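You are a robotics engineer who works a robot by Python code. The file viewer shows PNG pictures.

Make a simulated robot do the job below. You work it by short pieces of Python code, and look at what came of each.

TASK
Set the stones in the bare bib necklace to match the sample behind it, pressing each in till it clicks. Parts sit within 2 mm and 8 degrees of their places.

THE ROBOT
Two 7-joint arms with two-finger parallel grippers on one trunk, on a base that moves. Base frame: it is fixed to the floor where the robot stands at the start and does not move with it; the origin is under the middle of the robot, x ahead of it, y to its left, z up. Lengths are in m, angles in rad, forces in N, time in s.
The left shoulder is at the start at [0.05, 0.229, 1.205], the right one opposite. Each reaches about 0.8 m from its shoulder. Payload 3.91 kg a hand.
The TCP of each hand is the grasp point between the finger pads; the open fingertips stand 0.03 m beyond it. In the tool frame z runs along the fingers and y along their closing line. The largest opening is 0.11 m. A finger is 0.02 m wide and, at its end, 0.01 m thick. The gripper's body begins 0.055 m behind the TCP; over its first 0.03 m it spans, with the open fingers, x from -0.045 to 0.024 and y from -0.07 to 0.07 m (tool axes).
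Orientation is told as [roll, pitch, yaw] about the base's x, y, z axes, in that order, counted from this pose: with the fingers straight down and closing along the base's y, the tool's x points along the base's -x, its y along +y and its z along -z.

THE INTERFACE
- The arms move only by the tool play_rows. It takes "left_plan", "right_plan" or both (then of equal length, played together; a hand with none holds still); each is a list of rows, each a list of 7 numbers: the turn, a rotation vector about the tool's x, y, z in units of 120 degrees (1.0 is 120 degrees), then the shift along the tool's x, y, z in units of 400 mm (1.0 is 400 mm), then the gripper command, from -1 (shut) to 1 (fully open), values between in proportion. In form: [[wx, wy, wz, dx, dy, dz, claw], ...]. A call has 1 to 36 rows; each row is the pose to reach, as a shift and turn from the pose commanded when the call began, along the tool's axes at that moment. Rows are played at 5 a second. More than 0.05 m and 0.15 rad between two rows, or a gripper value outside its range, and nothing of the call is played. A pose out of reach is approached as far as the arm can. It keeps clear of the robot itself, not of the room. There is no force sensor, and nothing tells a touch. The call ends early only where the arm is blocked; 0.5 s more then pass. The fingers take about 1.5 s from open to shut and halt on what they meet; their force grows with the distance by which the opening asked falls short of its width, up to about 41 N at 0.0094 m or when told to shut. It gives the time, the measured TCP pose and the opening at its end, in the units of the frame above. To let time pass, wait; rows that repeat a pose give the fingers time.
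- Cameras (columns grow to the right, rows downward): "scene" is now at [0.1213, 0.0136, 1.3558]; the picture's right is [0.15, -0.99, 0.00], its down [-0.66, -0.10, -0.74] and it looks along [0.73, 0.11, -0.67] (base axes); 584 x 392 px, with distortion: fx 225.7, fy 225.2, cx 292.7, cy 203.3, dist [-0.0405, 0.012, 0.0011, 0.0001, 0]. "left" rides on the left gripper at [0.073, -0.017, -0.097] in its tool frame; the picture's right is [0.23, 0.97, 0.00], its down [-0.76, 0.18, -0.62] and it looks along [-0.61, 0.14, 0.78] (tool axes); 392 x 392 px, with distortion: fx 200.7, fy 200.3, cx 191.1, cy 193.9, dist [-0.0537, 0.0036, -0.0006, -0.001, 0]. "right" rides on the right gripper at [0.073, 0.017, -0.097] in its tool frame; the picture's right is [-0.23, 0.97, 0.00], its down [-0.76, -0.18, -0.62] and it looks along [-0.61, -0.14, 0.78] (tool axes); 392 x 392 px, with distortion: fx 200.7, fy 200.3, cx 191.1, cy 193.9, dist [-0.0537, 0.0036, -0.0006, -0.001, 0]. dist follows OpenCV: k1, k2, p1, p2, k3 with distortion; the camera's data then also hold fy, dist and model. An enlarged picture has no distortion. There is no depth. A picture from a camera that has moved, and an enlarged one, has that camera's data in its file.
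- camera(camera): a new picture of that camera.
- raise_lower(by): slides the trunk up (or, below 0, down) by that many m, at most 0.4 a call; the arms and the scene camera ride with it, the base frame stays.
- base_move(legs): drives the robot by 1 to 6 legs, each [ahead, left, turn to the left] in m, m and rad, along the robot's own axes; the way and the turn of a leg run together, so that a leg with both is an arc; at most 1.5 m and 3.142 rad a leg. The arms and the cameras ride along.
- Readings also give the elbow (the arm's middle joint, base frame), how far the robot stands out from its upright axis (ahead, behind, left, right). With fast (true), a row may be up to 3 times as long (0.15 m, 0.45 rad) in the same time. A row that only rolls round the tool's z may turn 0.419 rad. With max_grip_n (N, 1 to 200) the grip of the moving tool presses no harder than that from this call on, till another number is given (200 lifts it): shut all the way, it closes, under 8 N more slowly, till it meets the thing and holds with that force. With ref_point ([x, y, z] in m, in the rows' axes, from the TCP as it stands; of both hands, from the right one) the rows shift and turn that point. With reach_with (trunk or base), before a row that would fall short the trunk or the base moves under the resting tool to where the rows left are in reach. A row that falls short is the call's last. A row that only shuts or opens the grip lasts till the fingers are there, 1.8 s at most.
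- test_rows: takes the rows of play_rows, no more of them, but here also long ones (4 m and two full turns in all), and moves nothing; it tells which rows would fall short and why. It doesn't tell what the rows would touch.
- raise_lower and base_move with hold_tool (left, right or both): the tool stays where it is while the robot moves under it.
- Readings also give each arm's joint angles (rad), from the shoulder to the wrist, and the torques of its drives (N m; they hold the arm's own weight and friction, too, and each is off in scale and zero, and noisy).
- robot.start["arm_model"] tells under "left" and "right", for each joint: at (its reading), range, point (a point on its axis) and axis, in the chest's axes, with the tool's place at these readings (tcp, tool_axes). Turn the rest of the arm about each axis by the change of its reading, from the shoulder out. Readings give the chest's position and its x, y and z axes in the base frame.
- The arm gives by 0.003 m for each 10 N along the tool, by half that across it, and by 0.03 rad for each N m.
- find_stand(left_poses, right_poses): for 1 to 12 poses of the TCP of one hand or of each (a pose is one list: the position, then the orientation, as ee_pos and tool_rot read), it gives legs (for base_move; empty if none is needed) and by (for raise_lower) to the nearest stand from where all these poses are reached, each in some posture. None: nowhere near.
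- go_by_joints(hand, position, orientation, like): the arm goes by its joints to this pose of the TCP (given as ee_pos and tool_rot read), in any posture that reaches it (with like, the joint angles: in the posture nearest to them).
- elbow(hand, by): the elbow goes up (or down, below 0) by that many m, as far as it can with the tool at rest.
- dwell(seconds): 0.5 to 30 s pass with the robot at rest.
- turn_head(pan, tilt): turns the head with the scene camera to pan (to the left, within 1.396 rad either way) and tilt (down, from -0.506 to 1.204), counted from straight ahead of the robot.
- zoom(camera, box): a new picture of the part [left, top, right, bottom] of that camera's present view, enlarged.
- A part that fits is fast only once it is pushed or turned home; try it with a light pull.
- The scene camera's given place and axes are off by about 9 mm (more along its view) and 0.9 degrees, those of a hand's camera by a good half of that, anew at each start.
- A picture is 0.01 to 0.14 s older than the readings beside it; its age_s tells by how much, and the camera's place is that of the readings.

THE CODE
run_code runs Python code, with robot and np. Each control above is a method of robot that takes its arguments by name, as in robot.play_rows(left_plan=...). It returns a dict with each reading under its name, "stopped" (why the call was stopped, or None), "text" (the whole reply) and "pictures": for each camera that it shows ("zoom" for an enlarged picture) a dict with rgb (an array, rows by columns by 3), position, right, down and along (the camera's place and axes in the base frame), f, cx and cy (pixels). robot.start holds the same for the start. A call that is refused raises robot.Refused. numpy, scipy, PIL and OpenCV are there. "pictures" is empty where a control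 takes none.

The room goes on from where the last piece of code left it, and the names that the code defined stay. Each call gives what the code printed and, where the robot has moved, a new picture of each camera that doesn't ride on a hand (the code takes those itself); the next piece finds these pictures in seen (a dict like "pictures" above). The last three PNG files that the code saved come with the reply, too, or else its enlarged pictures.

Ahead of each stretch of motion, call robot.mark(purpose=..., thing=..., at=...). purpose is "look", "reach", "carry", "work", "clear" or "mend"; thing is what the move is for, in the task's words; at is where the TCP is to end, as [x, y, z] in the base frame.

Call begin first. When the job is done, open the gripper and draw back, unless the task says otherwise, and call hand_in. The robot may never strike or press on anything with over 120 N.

Request:
begin()

```text
The code runs in /workdir/runs/start0.
t: 0.0
left_ee_pos: [0.4007, 0.2067, 1.2354]
left_tool_rot: [-0.001, -0.002, -0.001]
left_grip_width: 0.1102
left_joint angles: [2.129, 0.817, -1.571, 1.782, 2.047, -1.874, 1.04]
left_joint torques: [10.76, -2.74, 5.62, -2.4, 0.05, 0.05, -0.05]
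left_elbow: [0.2436, 0.4436, 1.3255]
right_ee_pos: [0.3909, -0.1432, 1.2344]
right_tool_rot: [0.001, -0.002, -0.001]
right_grip_width: 0.1101
right_joint angles: [1.951, 0.646, -1.325, 1.784, -1.147, 1.95, -1.883]
right_joint torques: [11.35, -1.37, 5.69, -2.86, 0.0, 0.11, -0.04]
right_elbow: [0.2903, -0.4019, 1.3074]
trunk travel left (down, up): [-0.425, 0.078]
robot x, y, heading: [-0.0002, 0.0008, 0.003]
stands out: [0.448, 0.295, 0.503, 0.466]
chest position: [0.0005, -0.0002, 1.206]
chest axes: [[1.0, 0.0, 0.0], [0.0, 1.0, 0.0], [0.0, 0.0, 1.0]]
head pan, tilt: [0.147, 0.735]
at 0 s; pictures: scene
```

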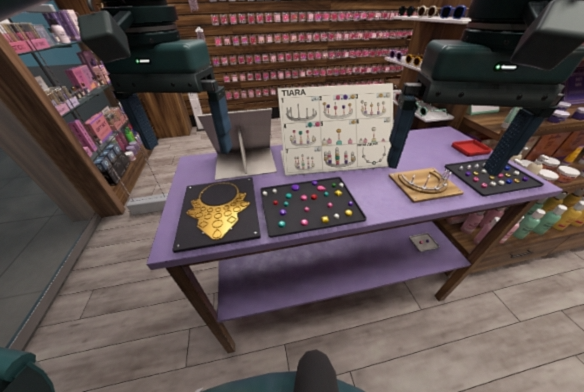

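```python
print(robot.start.keys())
print({k:v for k,v in robot.start.items() if k not in('pictures',)})
p=robot.start['pictures']['scene']
print({k:v for k,v in p.items() if k!='rgb'})
z=robot.zoom(camera='scene',box=[160,90,380,260])
print({k:v for k,v in z['pictures']['zoom'].items() if k!='rgb'}, z['pictures']['zoom']['rgb'].shape)
z=robot.zoom(camera='scene',box=[170,170,270,260])
z=robot.zoom(camera='scene',box=[255,160,375,250])
```

```text
dict_keys(['stopped', 'text', 't', 'left_ee_pos', 'left_tool_rot', 'left_grip_width', 'left_joint angles', 'left_joint torques', 'left_elbow', 'right_ee_pos', 'right_tool_rot', 'right_grip_width', 'right_joint angles', 'right_joint torques', 'right_elbow', 'trunk travel left (down, up)', 'robot x, y, heading', 'stands out', 'chest position', 'chest axes', 'head pan, tilt', 'pictures', 'arm_model'])
{'stopped': None, 'text': 't: 0.0\nleft_ee_pos: [0.4007, 0.2067, 1.2354]\nleft_tool_rot: [-0.001, -0.002, -0.001]\nleft_grip_width: 0.1102\nleft_joint angles: [2.129, 0.817, -1.571, 1.782, 2.047, -1.874, 1.04]\nleft_joint torques: [10.76, -2.74, 5.62, -2.4, 0.05, 0.05, -0.05]\nleft_elbow: [0.2436, 0.4436, 1.3255]\nright_ee_pos: [0.3909, -0.1432, 1.2344]\nright_tool_rot: [0.001, -0.002, -0.001]\nright_grip_width: 0.1101\nright_joint angles: [1.951, 0.646, -1.325, 1.784, -1.147, 1.95, -1.883]\nright_joint torques: [11.35, -1.37, 5.69, -2.86, 0.0, 0.11, -0.04]\nright_elbow: [0.2903, -0.4019, 1.3074]\ntrunk travel left (down, up): [-0.425, 0.078]\nrobot x, y, heading: [-0.0002, 0.0008, 0.003]\nstands out: [0.448, 0.295, 0.503, 0.466]\nchest position: [0.0005, -0.0002, 1.206]\nchest axes: [[1.0, 0.0, 0.0], [0.0, 1.0, 0.0], [0.0, 0.0, 1.0]]\nhead pan, tilt: [0.147, 0.735]', 't': 0.0, 'left_ee_pos': [0.4007, 0.2067, 1.2354], 'left_tool_rot':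 [-0.001, -0.002, -0.001], 'left_grip_width': 0.1102, 'left_joint angles': [2.129, 0.817, -1.571, 1.782, 2.047, -1.874, 1.04], 'left_joint torques': [10.76, -2.74, 5.62, -2.4, 0.05, 0.05, -0.05], 'left_elbow': [0.2436, 0.4436, 1.3255], 'right_ee_pos': [0.3909, -0.1432, 1.2344], 'right_tool_rot': [0.001, -0.002, -0.001], 'right_grip_width': 0.1101, 'right_joint angles': [1.951, 0.646, -1.325, 1.784, -1.147, 1.95, -1.883], 'right_joint torques': [11.35, -1.37, 5.69, -2.86, 0.0, 0.11, -0.04], 'right_elbow': [0.2903, -0.4019, 1.3074], 'trunk travel left (down, up)': [-0.425, 0.078], 'robot x, y, heading': [-0.0002, 0.0008, 0.003], 'stands out': [0.448, 0.295, 0.503, 0.466], 'chest position': [0.0005, -0.0002, 1.206], 'chest axes': [[1.0, 0.0, 0.0], [0.0, 1.0, 0.0], [0.0, 0.0, 1.0]], 'head pan, tilt': [0.147, 0.735], 'arm_model': {'left': {'at': [2.12843, 0.81681, -1.57045, 1.78233, 2.04657, -1.87536, 1.04039], 'range': [[-1.15192, 2.96706], [-0.40143, 2.56563], [-2.56563, 2.56563], [0.03491, 2.51327], [-2.86234, 2.86234], [-2.00713, 2.00713], [-3.00197, 3.00197]], 'point': [[0.05, 0.1646, 0.0], [0.05, 0.229, 0.0], [0.104, 0.2968, 0.0337], [0.2424, 0.4413, 0.12], [0.3027, 0.3737, 0.1577], [0.4012, 0.206, 0.2192], [0.4011, 0.2058, 0.1642]], 'axis': [[0.0, -1.0, 0.0], [-0.5292, 0.0, 0.8485], [-0.5808, -0.729, -0.3623], [0.5295, -0.0003, -0.8483], [-0.4826, 0.8223, -0.3015], [-0.8627, -0.5057, 0.0017], [0.0006, 0.0024, 1.0]], 'slides': [False, False, False, False, False, False, False], 'tcp': [0.401, 0.2055, 0.0292], 'tool_axes': [[-1.0, 0.0002, 0.0006], [0.0002, 1.0, -0.0024], [-0.0006, -0.0024, -1.0]]}, 'right': {'at': [1.95198, 0.6456, -1.3254, 1.7832, -1.14616, 1.94988, -1.88321], 'range': [[-1.15192, 2.96706], [-0.40143, 2.56563], [-2.56563, 2.56563], [0.03491, 2.51327], [-2.86234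, 2.86234], [-2.00713, 2.00713], [-3.00197, 3.00197]], 'point': [[0.05, -0.1646, 0.0], [0.05, -0.229, 0.0], [0.119, -0.285, 0.0276], [0.2889, -0.4, 0.101], [0.3326, -0.3236, 0.1441], [0.3908, -0.1432, 0.2196], [0.3908, -0.1432, 0.1646]], 'axis': [[0.0, -1.0, 0.0], [0.3719, 0.0, -0.9283], [0.7415, -0.6017, 0.2971], [-0.4965, -0.194, 0.8461], [0.2849, 0.8843, 0.37], [-0.9517, 0.3071, -0.0011], [0.0011, -0.0004, -1.0]], 'slides': [False, False, False, False, False, False, False], 'tcp': [0.391, -0.1433, 0.0296], 'tool_axes': [[-1.0, -0.0002, -0.0011], [-0.0002, 1.0, -0.0004], [0.0011, -0.0004, -1.0]]}}}
{'position': array([0.1213, 0.0136, 1.3558]), 'right': array([ 0.1467, -0.9892,  0.    ]), 'down': array([-0.6635, -0.0984, -0.7416]), 'along': array([ 0.7336,  0.1088, -0.6708]), 'f': 225.7, 'cx': 292.7, 'cy': 203.3, 'fy': 225.2, 'dist': array([-0.0405,  0.012 ,  0.0011,  0.0001,  0.    ]), 'model': 'radial', 'age_s': 0.027}
{'position': array([0.1213, 0.0136, 1.3558]), 'right': array([ 0.1467, -0.9892,  0.    ]), 'down': array([-0.6635, -0.0984, -0.7416]), 'along': array([ 0.7336,  0.1088, -0.6708]), 'f': 508.4, 'cx': 344.8, 'cy': 261.8, 'age_s': 0.027} (391, 584, 3)
at 0 s; pictures: 002_zoom.png, 003_zoom.png, 004_zoom.png
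```

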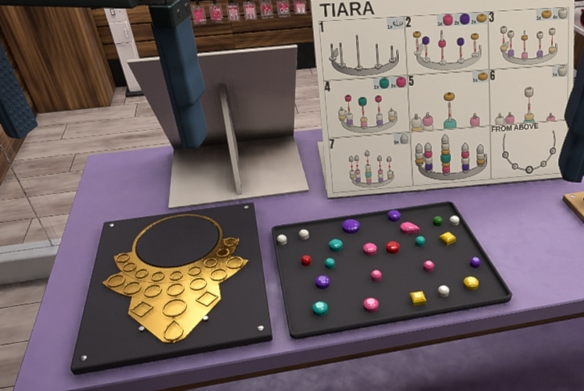

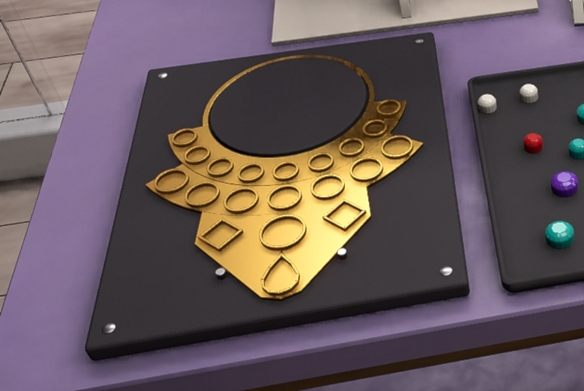

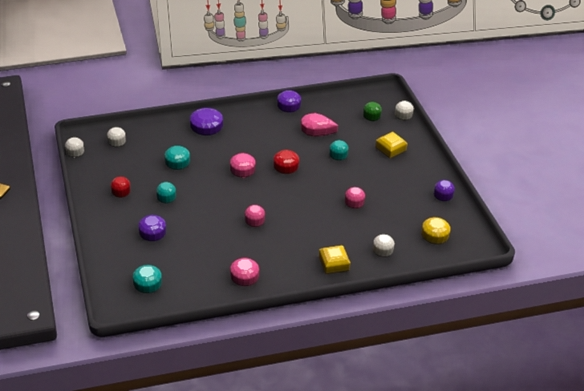

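```python
from PIL import Image
import cv2
def save(p,name): Image.fromarray(p['rgb']).save(name)
S0=robot.start['pictures']['scene']
L0=robot.camera(camera='left')['pictures']['left']
R0=robot.camera(camera='right')['pictures']['right']
for p in (L0,R0): print({k:v for k,v in p.items() if k!='rgb'})
z=robot.zoom(camera='scene',box=[180,90,300,190])
Image.fromarray(L0['rgb']).resize((784,784),Image.LANCZOS).save('l0.png')
Image.fromarray(R0['rgb']).resize((784,784),Image.LANCZOS).save('r0.png')
save(z['pictures']['zoom'],'z0.png')
```

```text
{'position': array([0.3265, 0.1892, 1.3324]), 'right': array([-0.2279,  0.9737, -0.0034]), 'down': array([0.7622, 0.1806, 0.6216]), 'along': array([ 0.6059,  0.1391, -0.7833]), 'f': 200.7, 'cx': 191.1, 'cy': 193.9, 'fy': 200.3, 'dist': array([-0.0537,  0.0036, -0.0006, -0.001 ,  0.    ]), 'model': 'radial', 'age_s': 0.023}
{'position': array([ 0.3176, -0.1267,  1.3324]), 'right': array([ 0.2285,  0.9736, -0.001 ]), 'down': array([ 0.7604, -0.1778,  0.6248]), 'along': array([ 0.6081, -0.1436, -0.7809]), 'f': 200.7, 'cx': 191.1, 'cy': 193.9, 'fy': 200.3, 'dist': array([-0.0537,  0.0036, -0.0006, -0.001 ,  0.    ]), 'model': 'radial', 'age_s': 0.033}
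at 0 s; pictures: l0.png, r0.png, z0.png
```

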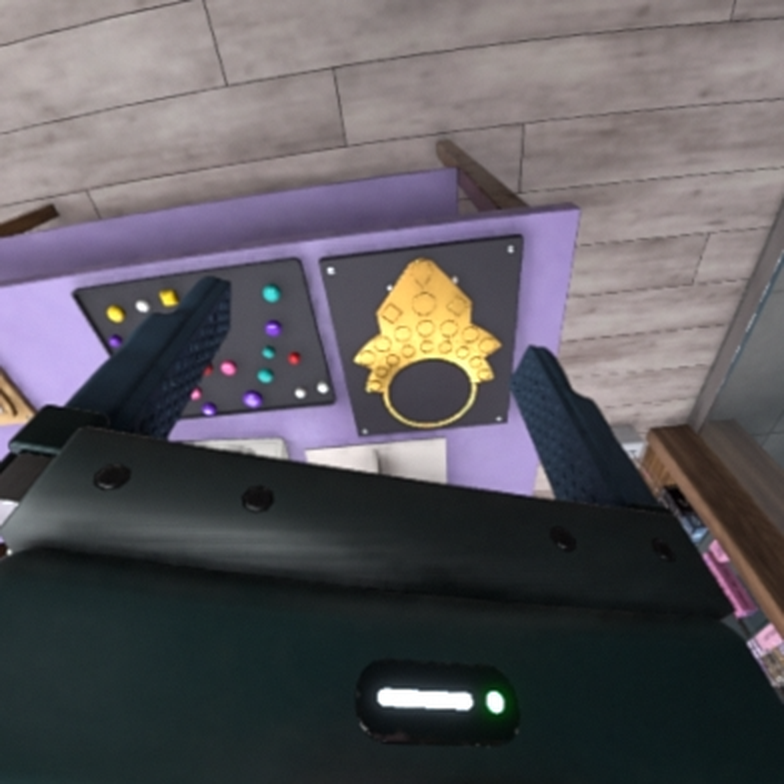

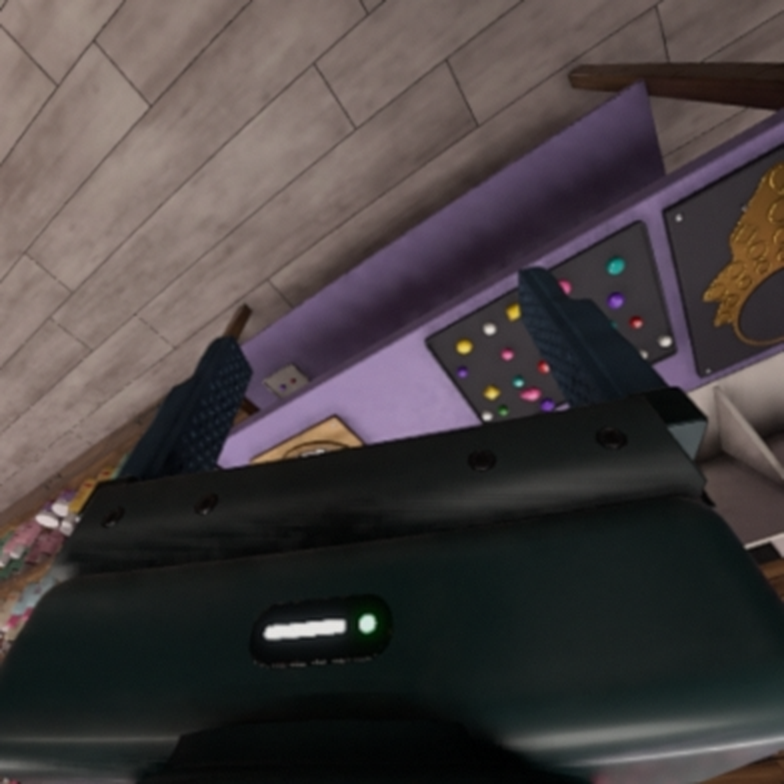

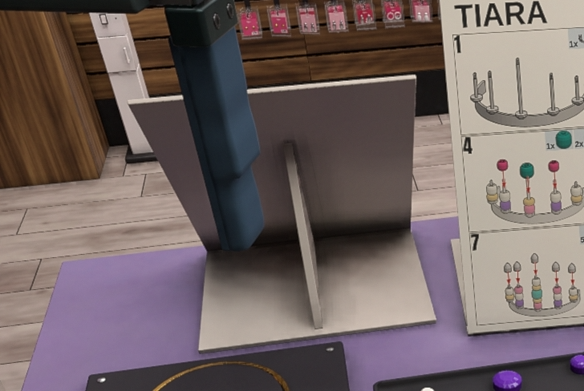

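```python
def ray(p,u,v):
    f=p['f']; fy=p.get('fy',f)
    if 'dist' in p and p['dist'] is not None:
        K=np.array([[f,0,p['cx']],[0,fy,p['cy']],[0,0,1.]])
        xy=cv2.undistortPointsIter(np.array([[[u,v]]],float),K,np.array(p['dist'],float),None,None,(3,50,1e-10))[0,0]
    else: xy=np.array([(u-p['cx'])/f,(v-p['cy'])/fy])
    d=np.array(p['along'])+xy[0]*np.array(p['right'])+xy[1]*np.array(p['down'])
    return np.array(p['position'],float),d/np.linalg.norm(d)
def proj(p,X):
    X=np.atleast_2d(X)-p['position']
    c=np.stack([X@p['right'],X@p['down'],X@p['along']],1)
    x=c[:,0]/c[:,2];y=c[:,1]/c[:,2]
    if 'dist' in p and p['dist'] is not None:
        k1,k2,p1,p2,k3=p['dist'];r2=x*x+y*y;rad=1+k1*r2+k2*r2**2+k3*r2**3
        x,y=x*rad+2*p1*x*y+p2*(r2+2*x*x),y*rad+p1*(r2+2*y*y)+2*p2*x*y
    return np.stack([p['f']*x+p['cx'],p.get('fy',p['f'])*y+p['cy']],1)
def tri(obs):
    A=np.zeros((3,3));b=np.zeros(3);rs=[]
    for p,u,v in obs:
        o,d=ray(p,u,v);M=np.eye(3)-np.outer(d,d);A+=M;b+=M@o;rs.append((o,M))
    X=np.linalg.solve(A,b)
    return X,[round(float(np.linalg.norm(M@(X-o))),4) for o,M in rs]
def onz(p,u,v,z):
    o,d=ray(p,u,v);return o+d*(z-o[2])/d[2]
np.set_printoptions(precision=4,suppress=True,linewidth=150)
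ZS1=robot.zoom(camera='scene',box=[170,170,270,260])['pictures']['zoom']
ZS2=robot.zoom(camera='scene',box=[255,160,375,250])['pictures']['zoom']
ZS3=z['pictures']['zoom']
ZL1=robot.zoom(camera='left',box=[150,110,270,230])['pictures']['zoom']
ZL2=robot.zoom(camera='left',box=[30,100,180,250])['pictures']['zoom']
ZR1=robot.zoom(camera='right',box=[200,90,392,282])['pictures']['zoom']
for p in (ZS1,ZS2,ZL1): print(p['f'],p['cx'],p['cy'],p['rgb'].shape)
```

```text
967.0 606.9 144.9 (391, 584, 3)
972.6 195.0 188.5 (391, 584, 3)
644.0 133.4 274.5 (392, 392, 3)
at 0 s; pictures: 010_zoom.png, 011_zoom.png, 012_zoom.png
```

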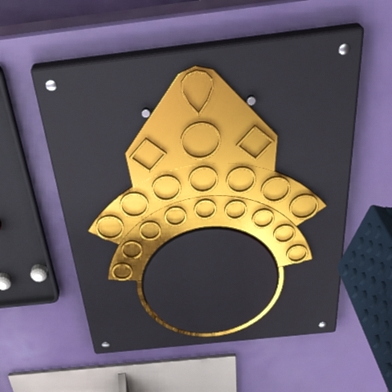

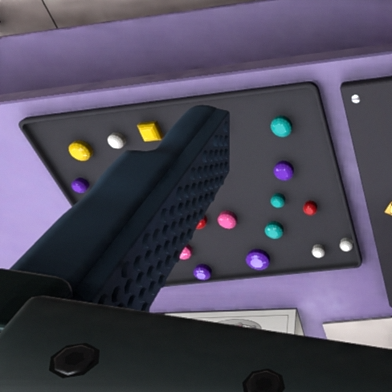

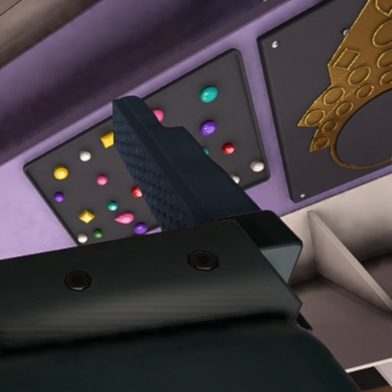

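```python
pts={'nl':[(ZS1,109.5,328),(ZL1,343.5,49)],'nr':[(ZS1,446,271),(ZL1,51,86),(ZR1,276,44)],'fl':[(ZS1,163,75),(ZL1,322,324)],'fr':[(ZS1,419,41),(ZL1,105,344),(ZR1,303,197)],
'teal':[(ZS2,147,275),(ZL2,281,127),(ZR1,209,94)],'yel':[(ZS2,436,228),(ZL2,79,151),(ZR1,61,173)],'wh':[(ZS2,74,145),(ZL2,346,245),(ZR1,257,167)]}
for k,o in pts.items():
    print(k,*tri(o))
    if len(o)==3: print('   ',tri(o[:2]),tri(o[1:]),tri(o[::2]))
```

```text
nl [0.4495 0.3779 0.8587] [0.0033, 0.0033]
nr [0.5154 0.174  0.8737] [0.0043, 0.007, 0.0039]
    (array([0.5186, 0.1747, 0.8722]), [0.0054, 0.0054]) (array([0.5153, 0.1712, 0.8773]), [0.0051, 0.0051]) (array([0.5149, 0.1775, 0.8683]), [0.0019, 0.0019])
fl [0.7194 0.4839 0.8429] [0.0055, 0.0055]
fr [0.7602 0.2653 0.8753] [0.0058, 0.0092, 0.0038]
    (array([0.7694, 0.2676, 0.8697]), [0.0073, 0.0073]) (array([0.7569, 0.2611, 0.8821]), [0.0062, 0.0062]) (array([0.7644, 0.2716, 0.8658]), [0.0003, 0.0003])
teal [0.5598 0.1071 0.8748] [0.0045, 0.0068, 0.0042]
    (array([0.5615, 0.1077, 0.876 ]), [0.0054, 0.0054]) (array([0.5596, 0.1046, 0.8776]), [0.0051, 0.0051]) (array([0.5608, 0.1104, 0.868 ]), [0.0023, 0.0023])
yel [ 0.6282 -0.0854  0.8823] [0.005, 0.0067, 0.0031]
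    (array([ 0.6286, -0.0844,  0.8841]), [0.0057, 0.0057]) (array([ 0.6275, -0.0867,  0.8862]), [0.0045, 0.0045]) (array([ 0.6338, -0.0845,  0.8708]), [0.0015, 0.0015])
wh [0.6909 0.1896 0.8726] [0.005, 0.0087, 0.0049]
    (array([0.6954, 0.1905, 0.8714]), [0.0066, 0.0066]) (array([0.6894, 0.1865, 0.8771]), [0.0065, 0.0065]) (array([0.6933, 0.1943, 0.8642]), [0.0019, 0.0019])
at 0 s; pictures: none, as the robot has not moved
```

```python
zt=0.858
for n,(u,v) in dict(t_nl=(148,263),t_fl=(181,157),t_nr=(563,190),t_fr=(448,126)).items(): print(n,onz(S0,u,v,zt))
for n,(u,v) in dict(e_nl=(199,349),e_nr=(436,320),e_fl=(205,252),e_fr=(411,233),card_l=(467,332)).items(): print(n,onz(ZS3,u,v,zt+0.004))
for n,(u,v) in dict(tl=(129,101),tr=(415,76)).items():
    for zz in (1.0,1.04,1.08,1.12): print(n,zz,onz(ZS3,u,v,zz))
for n,(u,v) in dict(leg_nl=(230,351),leg_nr=(440,300),glass0=(0,370),glass1=(110,213),shelf=(128,214),back1=(170,143),back2=(200,135)).items(): print(n,onz(S0,u,v,0))
Image.fromarray(S0['rgb']).resize((1752,1176),Image.LANCZOS).save('s0.png')
z=robot.zoom(camera='scene',box=[0,60,240,280]); save(z['pictures']['zoom'],'z1.png')
z=robot.zoom(camera='scene',box=[270,80,410,180]); save(z['pictures']['zoom'],'z2.png')
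```

```text
t_nl [0.3841 0.4296 0.858 ]
t_fl [0.891  0.6157 0.858 ]
t_nr [ 0.8846 -0.8724  0.858 ]
t_fr [ 1.4194 -0.656   0.858 ]
e_nl [0.7523 0.3998 0.862 ]
e_nr [0.8349 0.1821 0.862 ]
e_fl [0.93   0.4675 0.862 ]
e_fr [1.0071 0.2467 0.862 ]
card_l [0.8187 0.1473 0.862 ]
tl 1.0 [1.0026 0.5521 1.    ]
tl 1.04 [0.9035 0.4916 1.04  ]
tl 1.08 [0.8044 0.431  1.08  ]
tl 1.12 [0.7054 0.3705 1.12  ]
tr 1.0 [1.124  0.2588 1.    ]
tr 1.04 [1.0113 0.2312 1.04  ]
tr 1.08 [0.8986 0.2037 1.08  ]
tr 1.12 [0.7858 0.1761 1.12  ]
leg_nl [0.4124 0.3892 0.    ]
leg_nr [ 0.8585 -0.794   0.    ]
glass0 [0.1595 1.5015 0.    ]
glass1 [1.2466 1.795  0.    ]
shelf [1.2592 1.6259 0.    ]
back1 [2.5298 1.9827 0.    ]
back2 [2.8018 1.6951 0.    ]
at 0 s; pictures: s0.png, z1.png, z2.png
```

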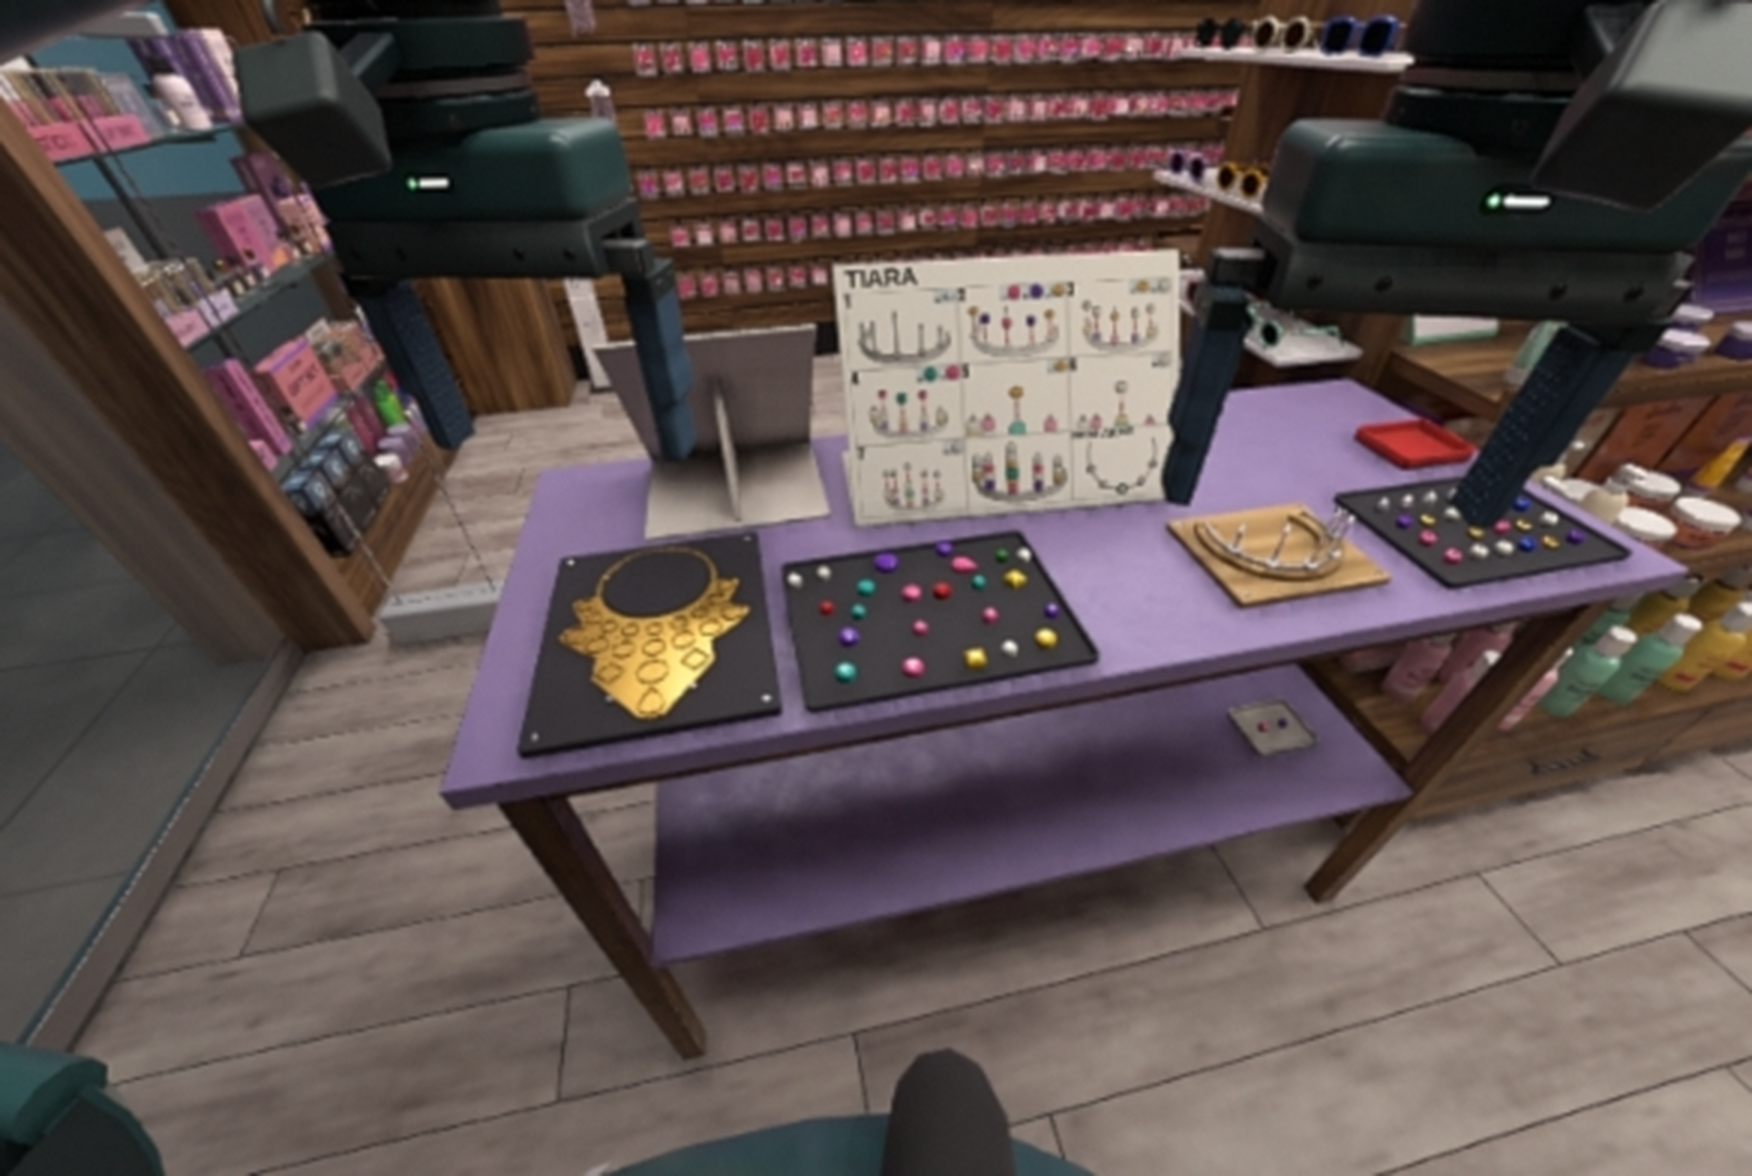

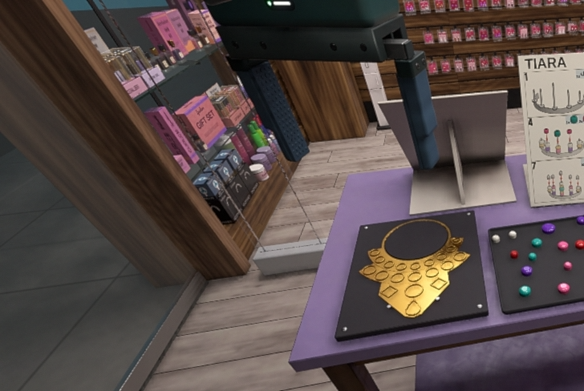

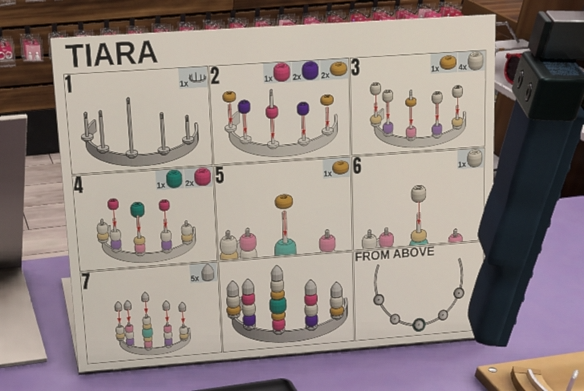

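```python
z=robot.zoom(camera='scene',box=[395,222,455,262]); save(z['pictures']['zoom'],'z1.png'); ZD=z['pictures']['zoom']
z=robot.zoom(camera='scene',box=[170,260,430,392]); save(z['pictures']['zoom'],'z2.png'); ZB=z['pictures']['zoom']
z=robot.zoom(camera='scene',box=[380,130,560,230]); save(z['pictures']['zoom'],'z3.png')
for zz in (0.2,0.3,0.4,0.5): print(zz,[onz(S0,u,v,zz)[:2] for u,v in ((205,390),(250,376),(290,371),(340,378),(362,390))])
for zz in (0.2,0.25,0.3,0.35): print(zz,onz(S0,217,320,zz),onz(S0,470,264,zz))
```

```text
0.2 [array([0.2208, 0.3864]), array([0.294 , 0.2196]), array([0.3363, 0.0571]), array([ 0.3422, -0.1523]), array([ 0.3145, -0.2403])]
0.3 [array([0.2122, 0.3541]), array([0.2791, 0.2018]), array([0.3177, 0.0533]), array([ 0.323, -0.138]), array([ 0.2978, -0.2183])]
0.4 [array([0.2035, 0.3219]), array([0.2641, 0.184 ]), array([0.2991, 0.0496]), array([ 0.3039, -0.1236]), array([ 0.2811, -0.1964])]
0.5 [array([0.1949, 0.2896]), array([0.2492, 0.1661]), array([0.2805, 0.0458]), array([ 0.2848, -0.1093]), array([ 0.2643, -0.1744])]
0.2 [0.4874 0.4426 0.2   ] [ 1.0055 -0.9285  0.2   ]
0.25 [0.4716 0.424  0.25  ] [ 0.9672 -0.8877  0.25  ]
0.3 [0.4557 0.4055 0.3   ] [ 0.929 -0.847  0.3  ]
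0.35 [0.4399 0.3869 0.35  ] [ 0.8907 -0.8062  0.35  ]
at 0 s; pictures: z1.png, z2.png, z3.png
```

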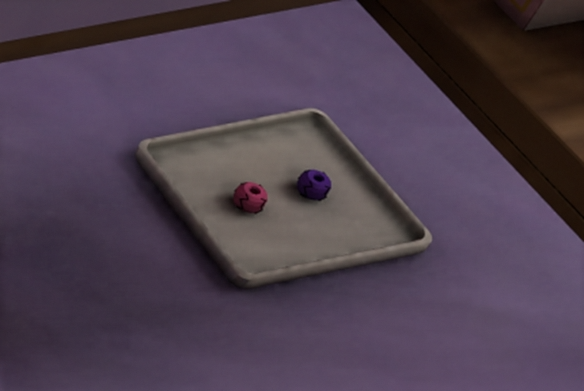

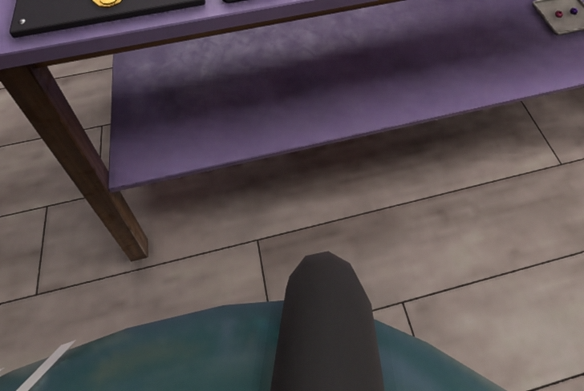

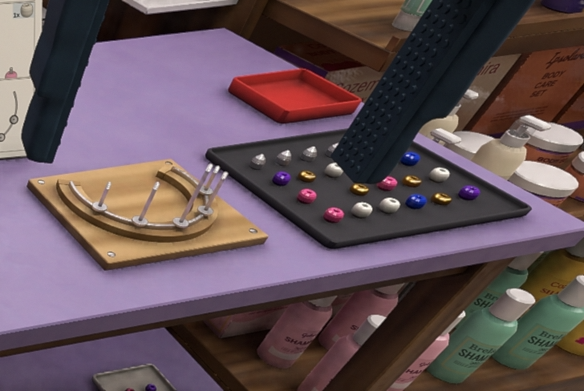

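```python
for zz in (0.0,0.15,0.3,0.5,0.8):
    print(zz,'L',[tuple(onz(L0,u,0,zz)[:2].round(3)) for u in (100,150,190,230,270)])
    print(zz,'R',[tuple(onz(R0,u,0,zz)[:2].round(3)) for u in (120,160,200,240,290)])
TH=0.362
N=np.array([np.cos(TH),np.sin(TH),0]);Lf=np.array([-np.sin(TH),np.cos(TH),0])
def T(n,l,z): return n*N+l*Lf+np.array([0,0,z])
def toT(X): X=np.asarray(X); return np.array([X@N,X@Lf,X[...,2]]).T
work=[T(0.57,0.09,0.89),T(0.72,0.19,0.89),T(0.72,-0.01,0.89),T(0.56,-0.31,0.89),T(0.72,-0.33,0.89),T(0.72,0.19,0.95),T(0.72,-0.33,0.95)]
for yaw in (TH,):
    P=[list(map(float,w))+[0,0,yaw] for w in work]
    print('L',robot.find_stand(left_poses=P)['text']); print('R',robot.find_stand(right_poses=P)['text'])
Image.fromarray(L0['rgb'][:100]).resize((1176,300),Image.LANCZOS).save('a.png')
```

```text
0.0 L [(np.float64(0.261), np.float64(-0.295)), (np.float64(0.211), np.float64(-0.05)), (np.float64(0.167), np.float64(0.143)), (np.float64(0.12), np.float64(0.335)), (np.float64(0.07), np.float64(0.528))]
0.0 R [(np.float64(0.076), np.float64(-0.432)), (np.float64(0.125), np.float64(-0.24)), (np.float64(0.171), np.float64(-0.048)), (np.float64(0.214), np.float64(0.146)), (np.float64(0.263), np.float64(0.391))]
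0.15 L [(np.float64(0.269), np.float64(-0.24)), (np.float64(0.224), np.float64(-0.023)), (np.float64(0.185), np.float64(0.148)), (np.float64(0.143), np.float64(0.318)), (np.float64(0.099), np.float64(0.49))]
0.15 R [(np.float64(0.103), np.float64(-0.398)), (np.float64(0.147), np.float64(-0.227)), (np.float64(0.187), np.float64(-0.056)), (np.float64(0.225), np.float64(0.115)), (np.float64(0.269), np.float64(0.333))]
0.3 L [(np.float64(0.276), np.float64(-0.186)), (np.float64(0.237), np.float64(0.004)), (np.float64(0.203), np.float64(0.153)), (np.float64(0.167), np.float64(0.302)), (np.float64(0.128), np.float64(0.451))]
0.3 R [(np.float64(0.131), np.float64(-0.363)), (np.float64(0.169), np.float64(-0.214)), (np.float64(0.204), np.float64(-0.065)), (np.float64(0.237), np.float64(0.084)), (np.float64(0.275), np.float64(0.275))]
0.5 L [(np.float64(0.286), np.float64(-0.113)), (np.float64(0.254), np.float64(0.04)), (np.float64(0.227), np.float64(0.16)), (np.float64(0.198), np.float64(0.28)), (np.float64(0.166), np.float64(0.401))]
0.5 R [(np.float64(0.167), np.float64(-0.317)), (np.float64(0.197), np.float64(-0.197)), (np.float64(0.226), np.float64(-0.077)), (np.float64(0.253), np.float64(0.043)), (np.float64(0.284), np.float64(0.197))]
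0.8 L [(np.float64(0.3), np.float64(-0.004)), (np.float64(0.28), np.float64(0.094)), (np.float64(0.263), np.float64(0.171)), (np.float64(0.244), np.float64(0.247)), (np.float64(0.224), np.float64(0.324))]
0.8 R [(np.float64(0.221), np.float64(-0.249)), (np.float64(0.241), np.float64(-0.172)), (np.float64(0.259), np.float64(-0.095)), (np.float64(0.276), np.float64(-0.018)), (np.float64(0.296), np.float64(0.08))]
L legs: [[0.225, -0.15, 0.0], [0.0, 0.0, -0.262]]
by: 0.0
R legs: [[0.15, 0.15, 0.0], [0.0, 0.0, 1.047]]
by: 0.0
at 0 s; pictures: scene, a.png
```

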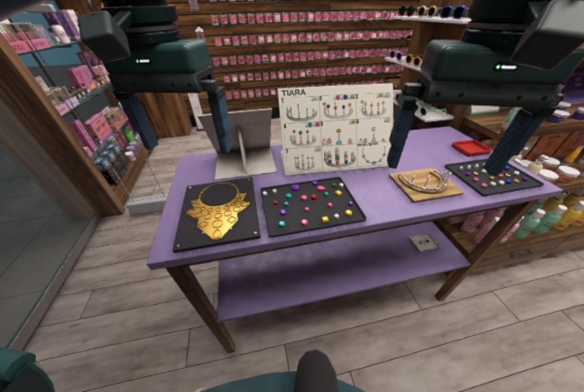

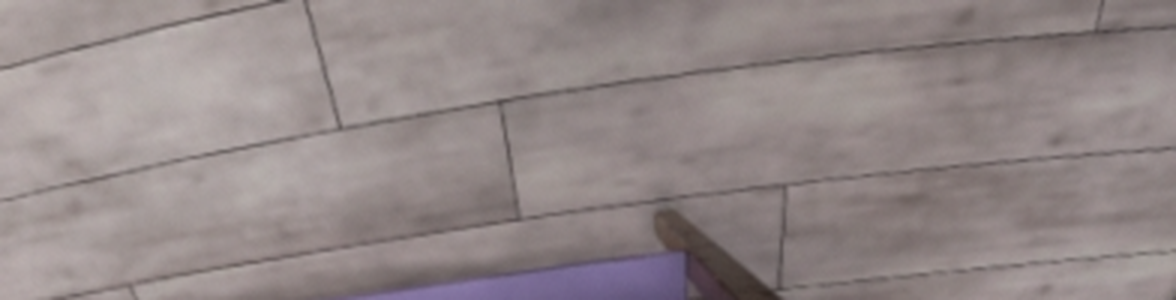

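```python
from scipy.spatial.transform import Rotation as Rot, Slerp
from scipy.optimize import least_squares
AM=robot.start['arm_model']
R_DOWN=np.diag([-1.,1,-1])
def Rrpy(rpy): return Rot.from_euler('xyz',rpy).as_matrix()@R_DOWN
def rpyR(R): return Rot.from_matrix(R@R_DOWN.T).as_euler('xyz')
def fk(h,q,full=False):
    m=AM[h];R=np.eye(3);t=np.zeros(3);ps=[]
    for i in range(7):
        a=np.array(m['axis'][i]);a=a/np.linalg.norm(a);p=np.array(m['point'][i])
        ps.append(R@p+t)
        Ri=Rot.from_rotvec(a*(q[i]-m['at'][i])).as_matrix()
        t=t+R@(p-Ri@p);R=R@Ri
    X=R@np.array(m['tcp'])+t;RR=R@np.array(m['tool_axes']).T
    return (X,RR,ps) if full else (X,RR)
def ik(h,X,R,base,q0,zc=1.206,w=0.02):
    Rb=Rot.from_euler('z',base[2]).as_matrix();c=np.array([base[0],base[1],zc])
    Xc=Rb.T@(X-c);Rc=Rb.T@R;rg=np.array(AM[h]['range']);q0=np.array(q0)
    def f(q):
        x,r=fk(h,q);return np.r_[(x-Xc)*10,Rot.from_matrix(r@Rc.T).as_rotvec()*2,w*(q-q0)*0.2]
    s=least_squares(f,np.clip(q0,rg[:,0]+.06,rg[:,1]-.06),bounds=(rg[:,0]+.05,rg[:,1]-.05))
    return s.x,np.linalg.norm(s.fun[:3])/10,np.linalg.norm(s.fun[3:6])/2
qL=np.array(robot.start['left_joint angles'])
print(fk('left',qL,True))
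print(Rrpy(robot.start['left_tool_rot']))
def Rz(a): return Rot.from_euler('z',a).as_matrix()
def Ry(a): return Rot.from_euler('y',a).as_matrix()
def Rx(a): return Rot.from_euler('x',a).as_matrix()
for base in ((0.25,-0.12,0),(0.225,-0.12,-0.262),(0.25,-0.1,-0.262)):
  print(base,toT(np.array([base[0],base[1],0])))
  for zc in (1.206,1.10):
    for yaw in (-0.8,0,0.8):
        out=[]
        for w_ in work:
            q,e,er=ik('left',w_,Rz(TH+yaw)@R_DOWN,base,qL,zc); out.append((round(e,3),round(q[3],2),round(q[5],2),round(q[6],2)))
        print(zc,yaw,[tuple(map(float,o)) for o in out])
```

```text
(array([0.4011, 0.2054, 0.0293]), array([[-1.    ,  0.0001, -0.0001],
       [ 0.0001,  1.    , -0.0037],
       [ 0.0001, -0.0037, -1.    ]]), [array([0.05  , 0.1646, 0.    ]), array([0.05 , 0.229, 0.   ]), array([0.104 , 0.2968, 0.0337]), array([0.2423, 0.4413, 0.1201]), array([0.3026, 0.3738, 0.1578]), array([0.4012, 0.2061, 0.2193]), array([0.4012, 0.2059, 0.1643])])
[[-1.     0.001  0.002]
 [ 0.001  1.    -0.001]
 [-0.002 -0.001 -1.   ]]
(0.25, -0.12, 0) [ 0.1913 -0.2008  0.    ]
1.206 -0.8 [(0.0, 2.26, -1.2, 0.12), (0.0, 1.55, -1.16, -0.42), (0.0, 1.76, -1.17, 0.17), (0.0, 1.81, -1.27, 1.08), (0.0, 1.16, -1.26, 0.49), (0.0, 1.62, -1.37, -0.42), (0.0, 1.23, -1.35, 0.51)]
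1.206 0 [(0.0, 2.26, -1.21, 0.92), (0.0, 1.55, -1.16, 0.38), (0.0, 1.76, -1.18, 0.97), (0.0, 1.81, -1.3, 1.87), (0.0, 1.16, -1.25, 1.29), (0.0, 1.62, -1.37, 0.38), (0.0, 1.23, -1.34, 1.31)]
1.206 0.8 [(0.0, 2.26, -1.21, 1.71), (0.0, 1.55, -1.16, 1.18), (0.0, 1.76, -1.18, 1.77), (0.0, 1.81, -1.34, 2.66), (0.0, 1.16, -1.25, 2.09), (0.0, 1.62, -1.37, 1.18), (0.0, 1.23, -1.33, 2.11)]
1.1 -0.8 [(0.0, 2.36, -1.59, 0.05), (0.0, 1.64, -1.52, -0.42), (0.0, 1.84, -1.44, 0.16), (0.0, 1.89, -1.4, 1.07), (0.0, 1.26, -1.43, 0.52), (0.0, 1.63, -1.71, -0.41), (0.0, 1.25, -1.53, 0.51)]
1.1 0 [(0.0, 2.36, -1.59, 0.85), (0.0, 1.64, -1.52, 0.38), (0.0, 1.84, -1.44, 0.96), (0.0, 1.89, -1.39, 1.87), (0.0, 1.26, -1.41, 1.31), (0.0, 1.63, -1.71, 0.38), (0.0, 1.25, -1.51, 1.3)]
1.1 0.8 [(0.0, 2.36, -1.59, 1.65), (0.0, 1.64, -1.52, 1.18), (0.0, 1.84, -1.44, 1.75), (0.0, 1.89, -1.37, 2.67), (0.0, 1.26, -1.39, 2.11), (0.0, 1.63, -1.71, 1.18), (0.0, 1.25, -1.48, 2.1)]
(0.225, -0.12, -0.262) [ 0.1679 -0.1919  0.    ]
1.206 -0.8 [(0.0, 2.29, -1.17, 0.01), (0.0, 1.58, -1.22, -0.49), (0.0, 1.85, -1.17, 0.15), (0.0, 1.96, -1.25, 1.17), (0.0, 1.38, -1.22, 0.6), (0.0, 1.64, -1.44, -0.49), (0.0, 1.45, -1.33, 0.61)]
1.206 0 [(0.0, 2.29, -1.22, 0.79), (0.0, 1.58, -1.22, 0.31), (0.0, 1.85, -1.17, 0.95), (0.0, 1.96, -1.29, 1.96), (0.0, 1.38, -1.22, 1.4), (0.0, 1.64, -1.44, 0.31), (0.0, 1.45, -1.33, 1.41)]
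1.206 0.8 [(0.0, 2.29, -1.28, 1.56), (0.0, 1.58, -1.22, 1.11), (0.0, 1.85, -1.17, 1.75), (0.0, 1.96, -1.33, 2.75), (0.0, 1.38, -1.22, 2.2), (0.0, 1.64, -1.45, 1.11), (0.0, 1.45, -1.32, 2.21)]
1.1 -0.8 [(0.0, 2.39, -1.66, -0.08), (0.0, 1.66, -1.6, -0.49), (0.0, 1.94, -1.53, 0.12), (0.0, 2.05, -1.41, 1.15), (0.0, 1.47, -1.42, 0.61), (0.0, 1.66, -1.81, -0.49), (0.0, 1.46, -1.53, 0.6)]
1.1 0 [(0.0, 2.39, -1.68, 0.72), (0.0, 1.66, -1.61, 0.31), (0.0, 1.94, -1.53, 0.92), (0.0, 2.05, -1.4, 1.95), (0.0, 1.47, -1.41, 1.41), (0.0, 1.66, -1.82, 0.31), (0.0, 1.46, -1.52, 1.4)]
1.1 0.8 [(0.0, 2.39, -1.7, 1.51), (0.0, 1.66, -1.61, 1.11), (0.0, 1.94, -1.53, 1.72), (0.0, 2.05, -1.4, 2.75), (0.0, 1.47, -1.39, 2.2), (0.0, 1.66, -1.82, 1.11), (0.0, 1.46, -1.49, 2.19)]
(0.25, -0.1, -0.262) [ 0.1984 -0.1821  0.    ]
1.206 -0.8 [(0.0, 2.39, -1.14, 0.08), (0.0, 1.72, -1.22, -0.42), (0.0, 1.97, -1.18, 0.24), (0.0, 2.0, -1.27, 1.27), (0.0, 1.47, -1.22, 0.71), (0.0, 1.79, -1.45, -0.43), (0.0, 1.54, -1.33, 0.71)]
1.206 0 [(0.0, 2.39, -1.21, 0.84), (0.0, 1.72, -1.23, 0.37), (0.0, 1.97, -1.18, 1.04), (0.0, 2.0, -1.31, 2.06), (0.0, 1.47, -1.23, 1.5), (0.0, 1.79, -1.46, 0.36), (0.0, 1.54, -1.33, 1.51)]
1.206 0.8 [(0.0, 2.39, -1.29, 1.6), (0.0, 1.72, -1.24, 1.17), (0.0, 1.97, -1.18, 1.84), (0.0, 2.0, -1.36, 2.85), (0.0, 1.47, -1.23, 2.3), (0.0, 1.79, -1.47, 1.16), (0.0, 1.54, -1.32, 2.31)]
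1.1 -0.8 [(0.006, 2.46, -1.7, -0.07), (0.0, 1.81, -1.62, -0.44), (0.0, 2.06, -1.54, 0.21), (0.0, 2.09, -1.41, 1.26), (0.0, 1.56, -1.42, 0.71), (0.0, 1.8, -1.83, -0.43), (0.0, 1.55, -1.53, 0.7)]
1.1 0 [(0.006, 2.46, -1.71, 0.73), (0.0, 1.81, -1.62, 0.36), (0.0, 2.06, -1.54, 1.01), (0.0, 2.09, -1.4, 2.06), (0.0, 1.56, -1.4, 1.51), (0.0, 1.8, -1.84, 0.37), (0.0, 1.55, -1.51, 1.5)]
1.1 0.8 [(0.006, 2.46, -1.73, 1.53), (0.0, 1.81, -1.64, 1.16), (0.0, 2.06, -1.54, 1.81), (0.0, 2.09, -1.4, 2.86), (0.0, 1.56, -1.39, 2.31), (0.0, 1.8, -1.85, 1.16), (0.0, 1.55, -1.48, 2.29)]
at 0 s; pictures: none, as the robot has not moved
```

```python
def onn(p,u,v,n):
    o,d=ray(p,u,v);return o+d*(n-o@N)/(d@N)
print('card bl',toT(onz(S0,285,174.5,zt)),'br',toT(onz(S0,388,167,zt)))
for n in (0.82,0.86,0.9,0.94): print(n,toT(onn(S0,278,88.5,n)),toT(onn(S0,393,83.5,n)))
for n in (0.88,0.9,0.92): print('easel',n,toT(onn(ZS3,129,101,n)),toT(onn(ZS3,415,76,n)))
print([toT(onz(ZS3,u,v,zt+.004)) for u,v in ((199,349),(436,320),(205,252),(411,233))])
CAMt={'left':(np.array([0.073,-0.017,-0.097]),)}
RL=Rrpy(robot.start['left_tool_rot']);XL=np.array(robot.start['left_ee_pos'])
camp=RL.T@(L0['position']-XL);camR=RL.T@np.stack([L0['right'],L0['down'],L0['along']],1);print(camp,camR)
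def camat(X,R):
    C=R@camR;return dict(L0,position=X+R@camp,right=C[:,0],down=C[:,1],along=C[:,2])
board=np.array([T(0.905,0.11,1.085),T(0.905,-0.13,1.085),T(1.035,0.11,0.865),T(1.035,-0.13,0.865),T(0.985,-0.01,0.95)])
base=(0.23,-0.10,-0.2)
for th in (0.2,0.35,0.5):
  for n,zz in ((0.96,1.14),(1.0,1.14),(1.02,1.16)):
    R=Rz(TH)@Ry(-th)@Rz(-np.pi+0.2)@R_DOWN;X=T(n,0.02,zz)
    q0=qL.copy();q0[6]=-2
    q,e,er=ik('left',X,R,base,q0)
    print(th,n,zz,round(e,3),round(er,3),q.round(2),toT(camat(X,R)['position']),proj(camat(X,R),board).round().tolist())
```

```text
card bl [ 0.8235 -0.1538  0.858 ] br [ 0.7884 -0.5707  0.858 ]
0.82 [ 0.82   -0.1394  1.1679] [ 0.82   -0.5138  1.1642]
0.86 [ 0.86   -0.1456  1.1572] [ 0.86   -0.5414  1.1533]
0.9 [ 0.9    -0.1518  1.1465] [ 0.9    -0.569   1.1424]
0.94 [ 0.94   -0.158   1.1358] [ 0.94   -0.5965  1.1315]
easel 0.88 [0.88   0.1135 1.0887] [ 0.88   -0.1238  1.0913]
easel 0.9 [0.9    0.1173 1.0817] [ 0.9    -0.1262  1.0843]
easel 0.92 [0.92   0.1211 1.0747] [ 0.92   -0.1287  1.0774]
[array([0.8451, 0.1075, 0.862 ]), array([ 0.8453, -0.1254,  0.862 ]), array([1.0353, 0.1078, 0.862 ]), array([ 1.0291, -0.1259,  0.862 ])]
[ 0.074  -0.0177 -0.0971] [[ 0.2289 -0.7633 -0.6042]
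 [ 0.9735  0.1807  0.1405]
 [ 0.002  -0.6203  0.7844]]
0.2 0.96 1.14 0.0 0.0 [ 1.92  0.9  -1.85  0.65  1.64 -1.55 -2.66] [1.0083 0.052  1.2489] [[66.0, 182.0], [284.0, 252.0], [145.0, 57.0], [268.0, 120.0], [207.0, 125.0]]
0.2 1.0 1.14 0.01 0.048 [ 1.82  0.66 -1.8   0.13  1.66 -1.51 -2.92] [1.0483 0.052  1.2489] [[60.0, 217.0], [265.0, 274.0], [138.0, 82.0], [257.0, 139.0], [195.0, 150.0]]
0.2 1.02 1.16 0.022 0.106 [ 1.84  0.65 -1.64  0.13  1.49 -1.48 -2.92] [1.0683 0.052  1.2689] [[66.0, 221.0], [251.0, 272.0], [136.0, 94.0], [248.0, 146.0], [189.0, 158.0]]
0.35 0.96 1.14 0.0 0.0 [ 1.96  1.05 -1.83  0.93  1.53 -1.42 -2.51] [0.9915 0.052  1.2549] [[60.0, 193.0], [284.0, 262.0], [138.0, 83.0], [255.0, 139.0], [198.0, 143.0]]
0.35 1.0 1.14 0.0 0.0 [ 1.88  0.83 -1.85  0.48  1.65 -1.39 -2.74] [1.0315 0.052  1.2549] [[51.0, 233.0], [267.0, 288.0], [130.0, 106.0], [246.0, 157.0], [188.0, 167.0]]
0.35 1.02 1.16 0.008 0.036 [ 1.85  0.65 -1.83  0.13  1.67 -1.39 -2.92] [1.0515 0.052  1.2749] [[57.0, 239.0], [252.0, 288.0], [128.0, 117.0], [238.0, 164.0], [182.0, 175.0]]
0.5 0.96 1.14 0.0 0.0 [ 1.96  1.15 -1.82  1.14  1.41 -1.3  -2.39] [0.974  0.052  1.2583] [[53.0, 205.0], [285.0, 272.0], [131.0, 108.0], [244.0, 157.0], [191.0, 160.0]]
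0.5 1.0 1.14 0.0 0.0 [ 1.92  1.   -1.85  0.83  1.51 -1.24 -2.55] [1.014  0.052  1.2583] [[41.0, 248.0], [270.0, 302.0], [123.0, 129.0], [236.0, 175.0], [181.0, 184.0]]
0.5 1.02 1.16 0.0 0.0 [ 1.91  0.86 -1.85  0.55  1.59 -1.26 -2.7 ] [1.034  0.052  1.2783] [[46.0, 257.0], [254.0, 304.0], [121.0, 140.0], [229.0, 183.0], [175.0, 193.0]]
at 0 s; pictures: none, as the robot has not moved
```

```python
state={'r':robot.start,'claw':1.0}
LOG=[]
def meas(r=None,h='left'):
    r=r or state['r']; return np.array(r[h+'_ee_pos']),Rrpy(r[h+'_tool_rot'])
def rows_from(poses,X0,R0):
    rows=[]
    for X,R,c in poses:
        w=Rot.from_matrix(R0.T@R).as_rotvec()/np.radians(120); d=R0.T@(X-X0)/0.4
        rows.append([float(a) for a in np.r_[w,d,np.clip(c,-1,1)]])
    return rows
def ease(n):
    s=np.arange(1,n+1)/n
    return 0.5*s+0.5*(s*s*(3-2*s))
def seg(X0,R0,c0,X1,R1,c1,step=0.04,rstep=0.13,n=None,rv=None):
    if rv is None: rv=Rot.from_matrix(R1@R0.T).as_rotvec()
    if n is None: n=int(max(1,np.ceil(1.25*max(np.linalg.norm(X1-X0)/step,np.linalg.norm(rv)/rstep))))
    return [(X0+(X1-X0)*s,Rot.from_rotvec(rv*s).as_matrix()@R0,c0+(c1-c0)*s) for s in ease(n)]
def play(poses,ref=None,**kw):
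    X0,R0=ref if ref is not None else meas()
    r=robot.play_rows(left_plan=rows_from(poses,X0,R0),**kw)
    state['r']=r;state['claw']=poses[-1][2];state['cmd']=(poses[-1][0].copy(),poses[-1][1].copy())
    X,R=meas(r)
    LOG.append((poses[-1],X,R,r))
    print('t',r['t'],'stop',r['stopped'],'pos',X,'err mm',((X-poses[-1][0])*1000).round(1),'rot err',Rot.from_matrix(R@poses[-1][1].T).as_rotvec().round(4),'w',r['left_grip_width'])
    return r
def pic(box=None):
    if box is None: return robot.camera(camera='left')['pictures']['left']
    return robot.zoom(camera='left',box=[int(round(b)) for b in box])['pictures']['zoom']
X0,R0_=meas()
X1=np.array([0.47,0.35,1.225]);R1=Rz(-2.38)@R_DOWN
P=seg(X0,R0_,1,X1,R1,1,rstep=0.145)
print(len(P),robot.test_rows(left_plan=rows_from(P,X0,R0_))['text'])
```

```text
21 every row is in reach
at 0 s; pictures: scene
```

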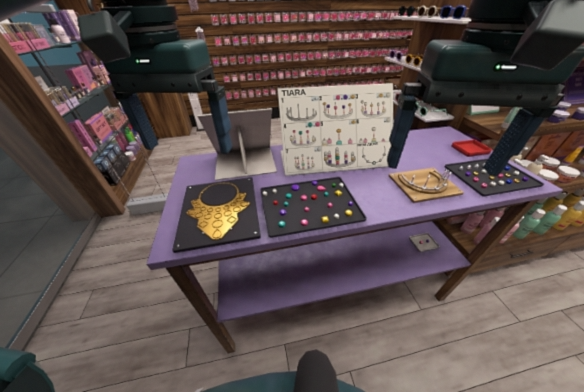

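```python
import time
def mosaic(cam,box,tile=None):
    """sharp undistorted picture of box, stitched from enlarged pictures"""
    l,t,r_,b=box
    tw,th=((64,64) if cam!='scene' else (96,64)) if tile is None else tile
    nx=int(np.ceil((r_-l-4)/(tw-6)));ny=int(np.ceil((b-t-4)/(th-6)))
    Z=[]
    for y in (np.linspace(t,b-th,ny) if ny>1 else [(t+b-th)/2]):
        for x in (np.linspace(l,r_-tw,nx) if nx>1 else [(l+r_-tw)/2]):
            x=int(round(x));y=int(round(y))
            Z.append(robot.zoom(camera=cam,box=[x,y,x+tw,y+th])['pictures']['zoom'])
    F=float(np.median([z['f'] for z in Z]))
    xs=[];ys=[]
    for z in Z:
        h,w=z['rgb'].shape[:2];xs+=[-z['cx']*F/z['f'],(w-1-z['cx'])*F/z['f']];ys+=[-z['cy']*F/z['f'],(h-1-z['cy'])*F/z['f']]
    cx,cy=-np.floor(min(xs)),-np.floor(min(ys));W,H=int(max(xs)+cx)+1,int(max(ys)+cy)+1
    acc=np.zeros((H,W,3),np.float32);wt=np.zeros((H,W),np.float32)
    for z in Z:
        s=F/z['f'];M=np.array([[s,0,cx-s*z['cx']],[0,s,cy-s*z['cy']]])
        h,w=z['rgb'].shape[:2]
        wm=np.outer(np.minimum(np.arange(h),np.arange(h)[::-1]).clip(0,25),np.minimum(np.arange(w),np.arange(w)[::-1]).clip(0,25)).astype(np.float32)
        ww=cv2.warpAffine(wm,M,(W,H));acc+=cv2.warpAffine(z['rgb'].astype(np.float32),M,(W,H),flags=cv2.INTER_CUBIC,borderMode=cv2.BORDER_REPLICATE)*ww[...,None];wt+=ww
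    out={k:Z[0][k] for k in ('position','right','down','along')}
    out.update(f=F,cx=cx,cy=cy,rgb=(acc/np.maximum(wt,1e-6)[...,None]).clip(0,255).astype(np.uint8))
    if cam=='left': out['X'],out['R']=meas()
    return out
t0=time.time()
ML0=mosaic('left',[120,112,270,225]);MS0=mosaic('scene',[168,172,372,256])
print(time.time()-t0,ML0['f'],ML0['rgb'].shape,MS0['f'])
save(ML0,'a.png');save(MS0,'b.png')
robot.mark(purpose='look',thing='sample necklace behind the bib',at=X1.tolist())
r=play(P,ref=(X0,R0_));print(r['text'])
L1=pic();Image.fromarray(L1['rgb']).resize((784,784),Image.LANCZOS).save('c.png')
```

```text
20.373637914657593 1211.35 (694, 922, 3) 1365.9
t 4.6 stop None pos [0.4715 0.349  1.2231] err mm [ 1.5 -1.  -1.9] rot err [-0.0006  0.005  -0.003 ] w 0.1102
t: 4.6
left_ee_pos: [0.4715, 0.349, 1.2231]
left_tool_rot: [-0.003, -0.004, -2.383]
left_grip_width: 0.1102
left_joint angles: [2.086, 0.951, -1.653, 1.435, 1.834, -1.95, -1.862]
left_joint torques: [11.12, -3.37, 6.11, -1.54, -0.15, 0.03, -0.06]
left_elbow: [0.2226, 0.4689, 1.2996]
right_ee_pos: [0.3909, -0.1432, 1.2344]
right_tool_rot: [0.001, -0.002, -0.001]
right_grip_width: 0.1101
right_joint angles: [1.953, 0.646, -1.325, 1.782, -1.145, 1.951, -1.883]
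right_joint torques: [11.91, -1.28, 5.36, -3.03, 0.05, 0.11, 0.0]
right_elbow: [0.2903, -0.4019, 1.3074]
left joints allow a turn about the tool's z of: [1.047, -4.887]
trunk travel left (down, up): [-0.425, 0.078]
robot x, y, heading: [-0.0002, 0.0008, 0.003]
stands out: [0.535, 0.295, 0.531, 0.466]
chest position: [0.0005, -0.0002, 1.2055]
chest axes: [[1.0, 0.0, -0.0001], [0.0, 1.0, 0.0], [0.0001, 0.0, 1.0]]
head pan, tilt: [0.147, 0.735]
at 5 s; pictures: scene, a.png, b.png, c.png
```

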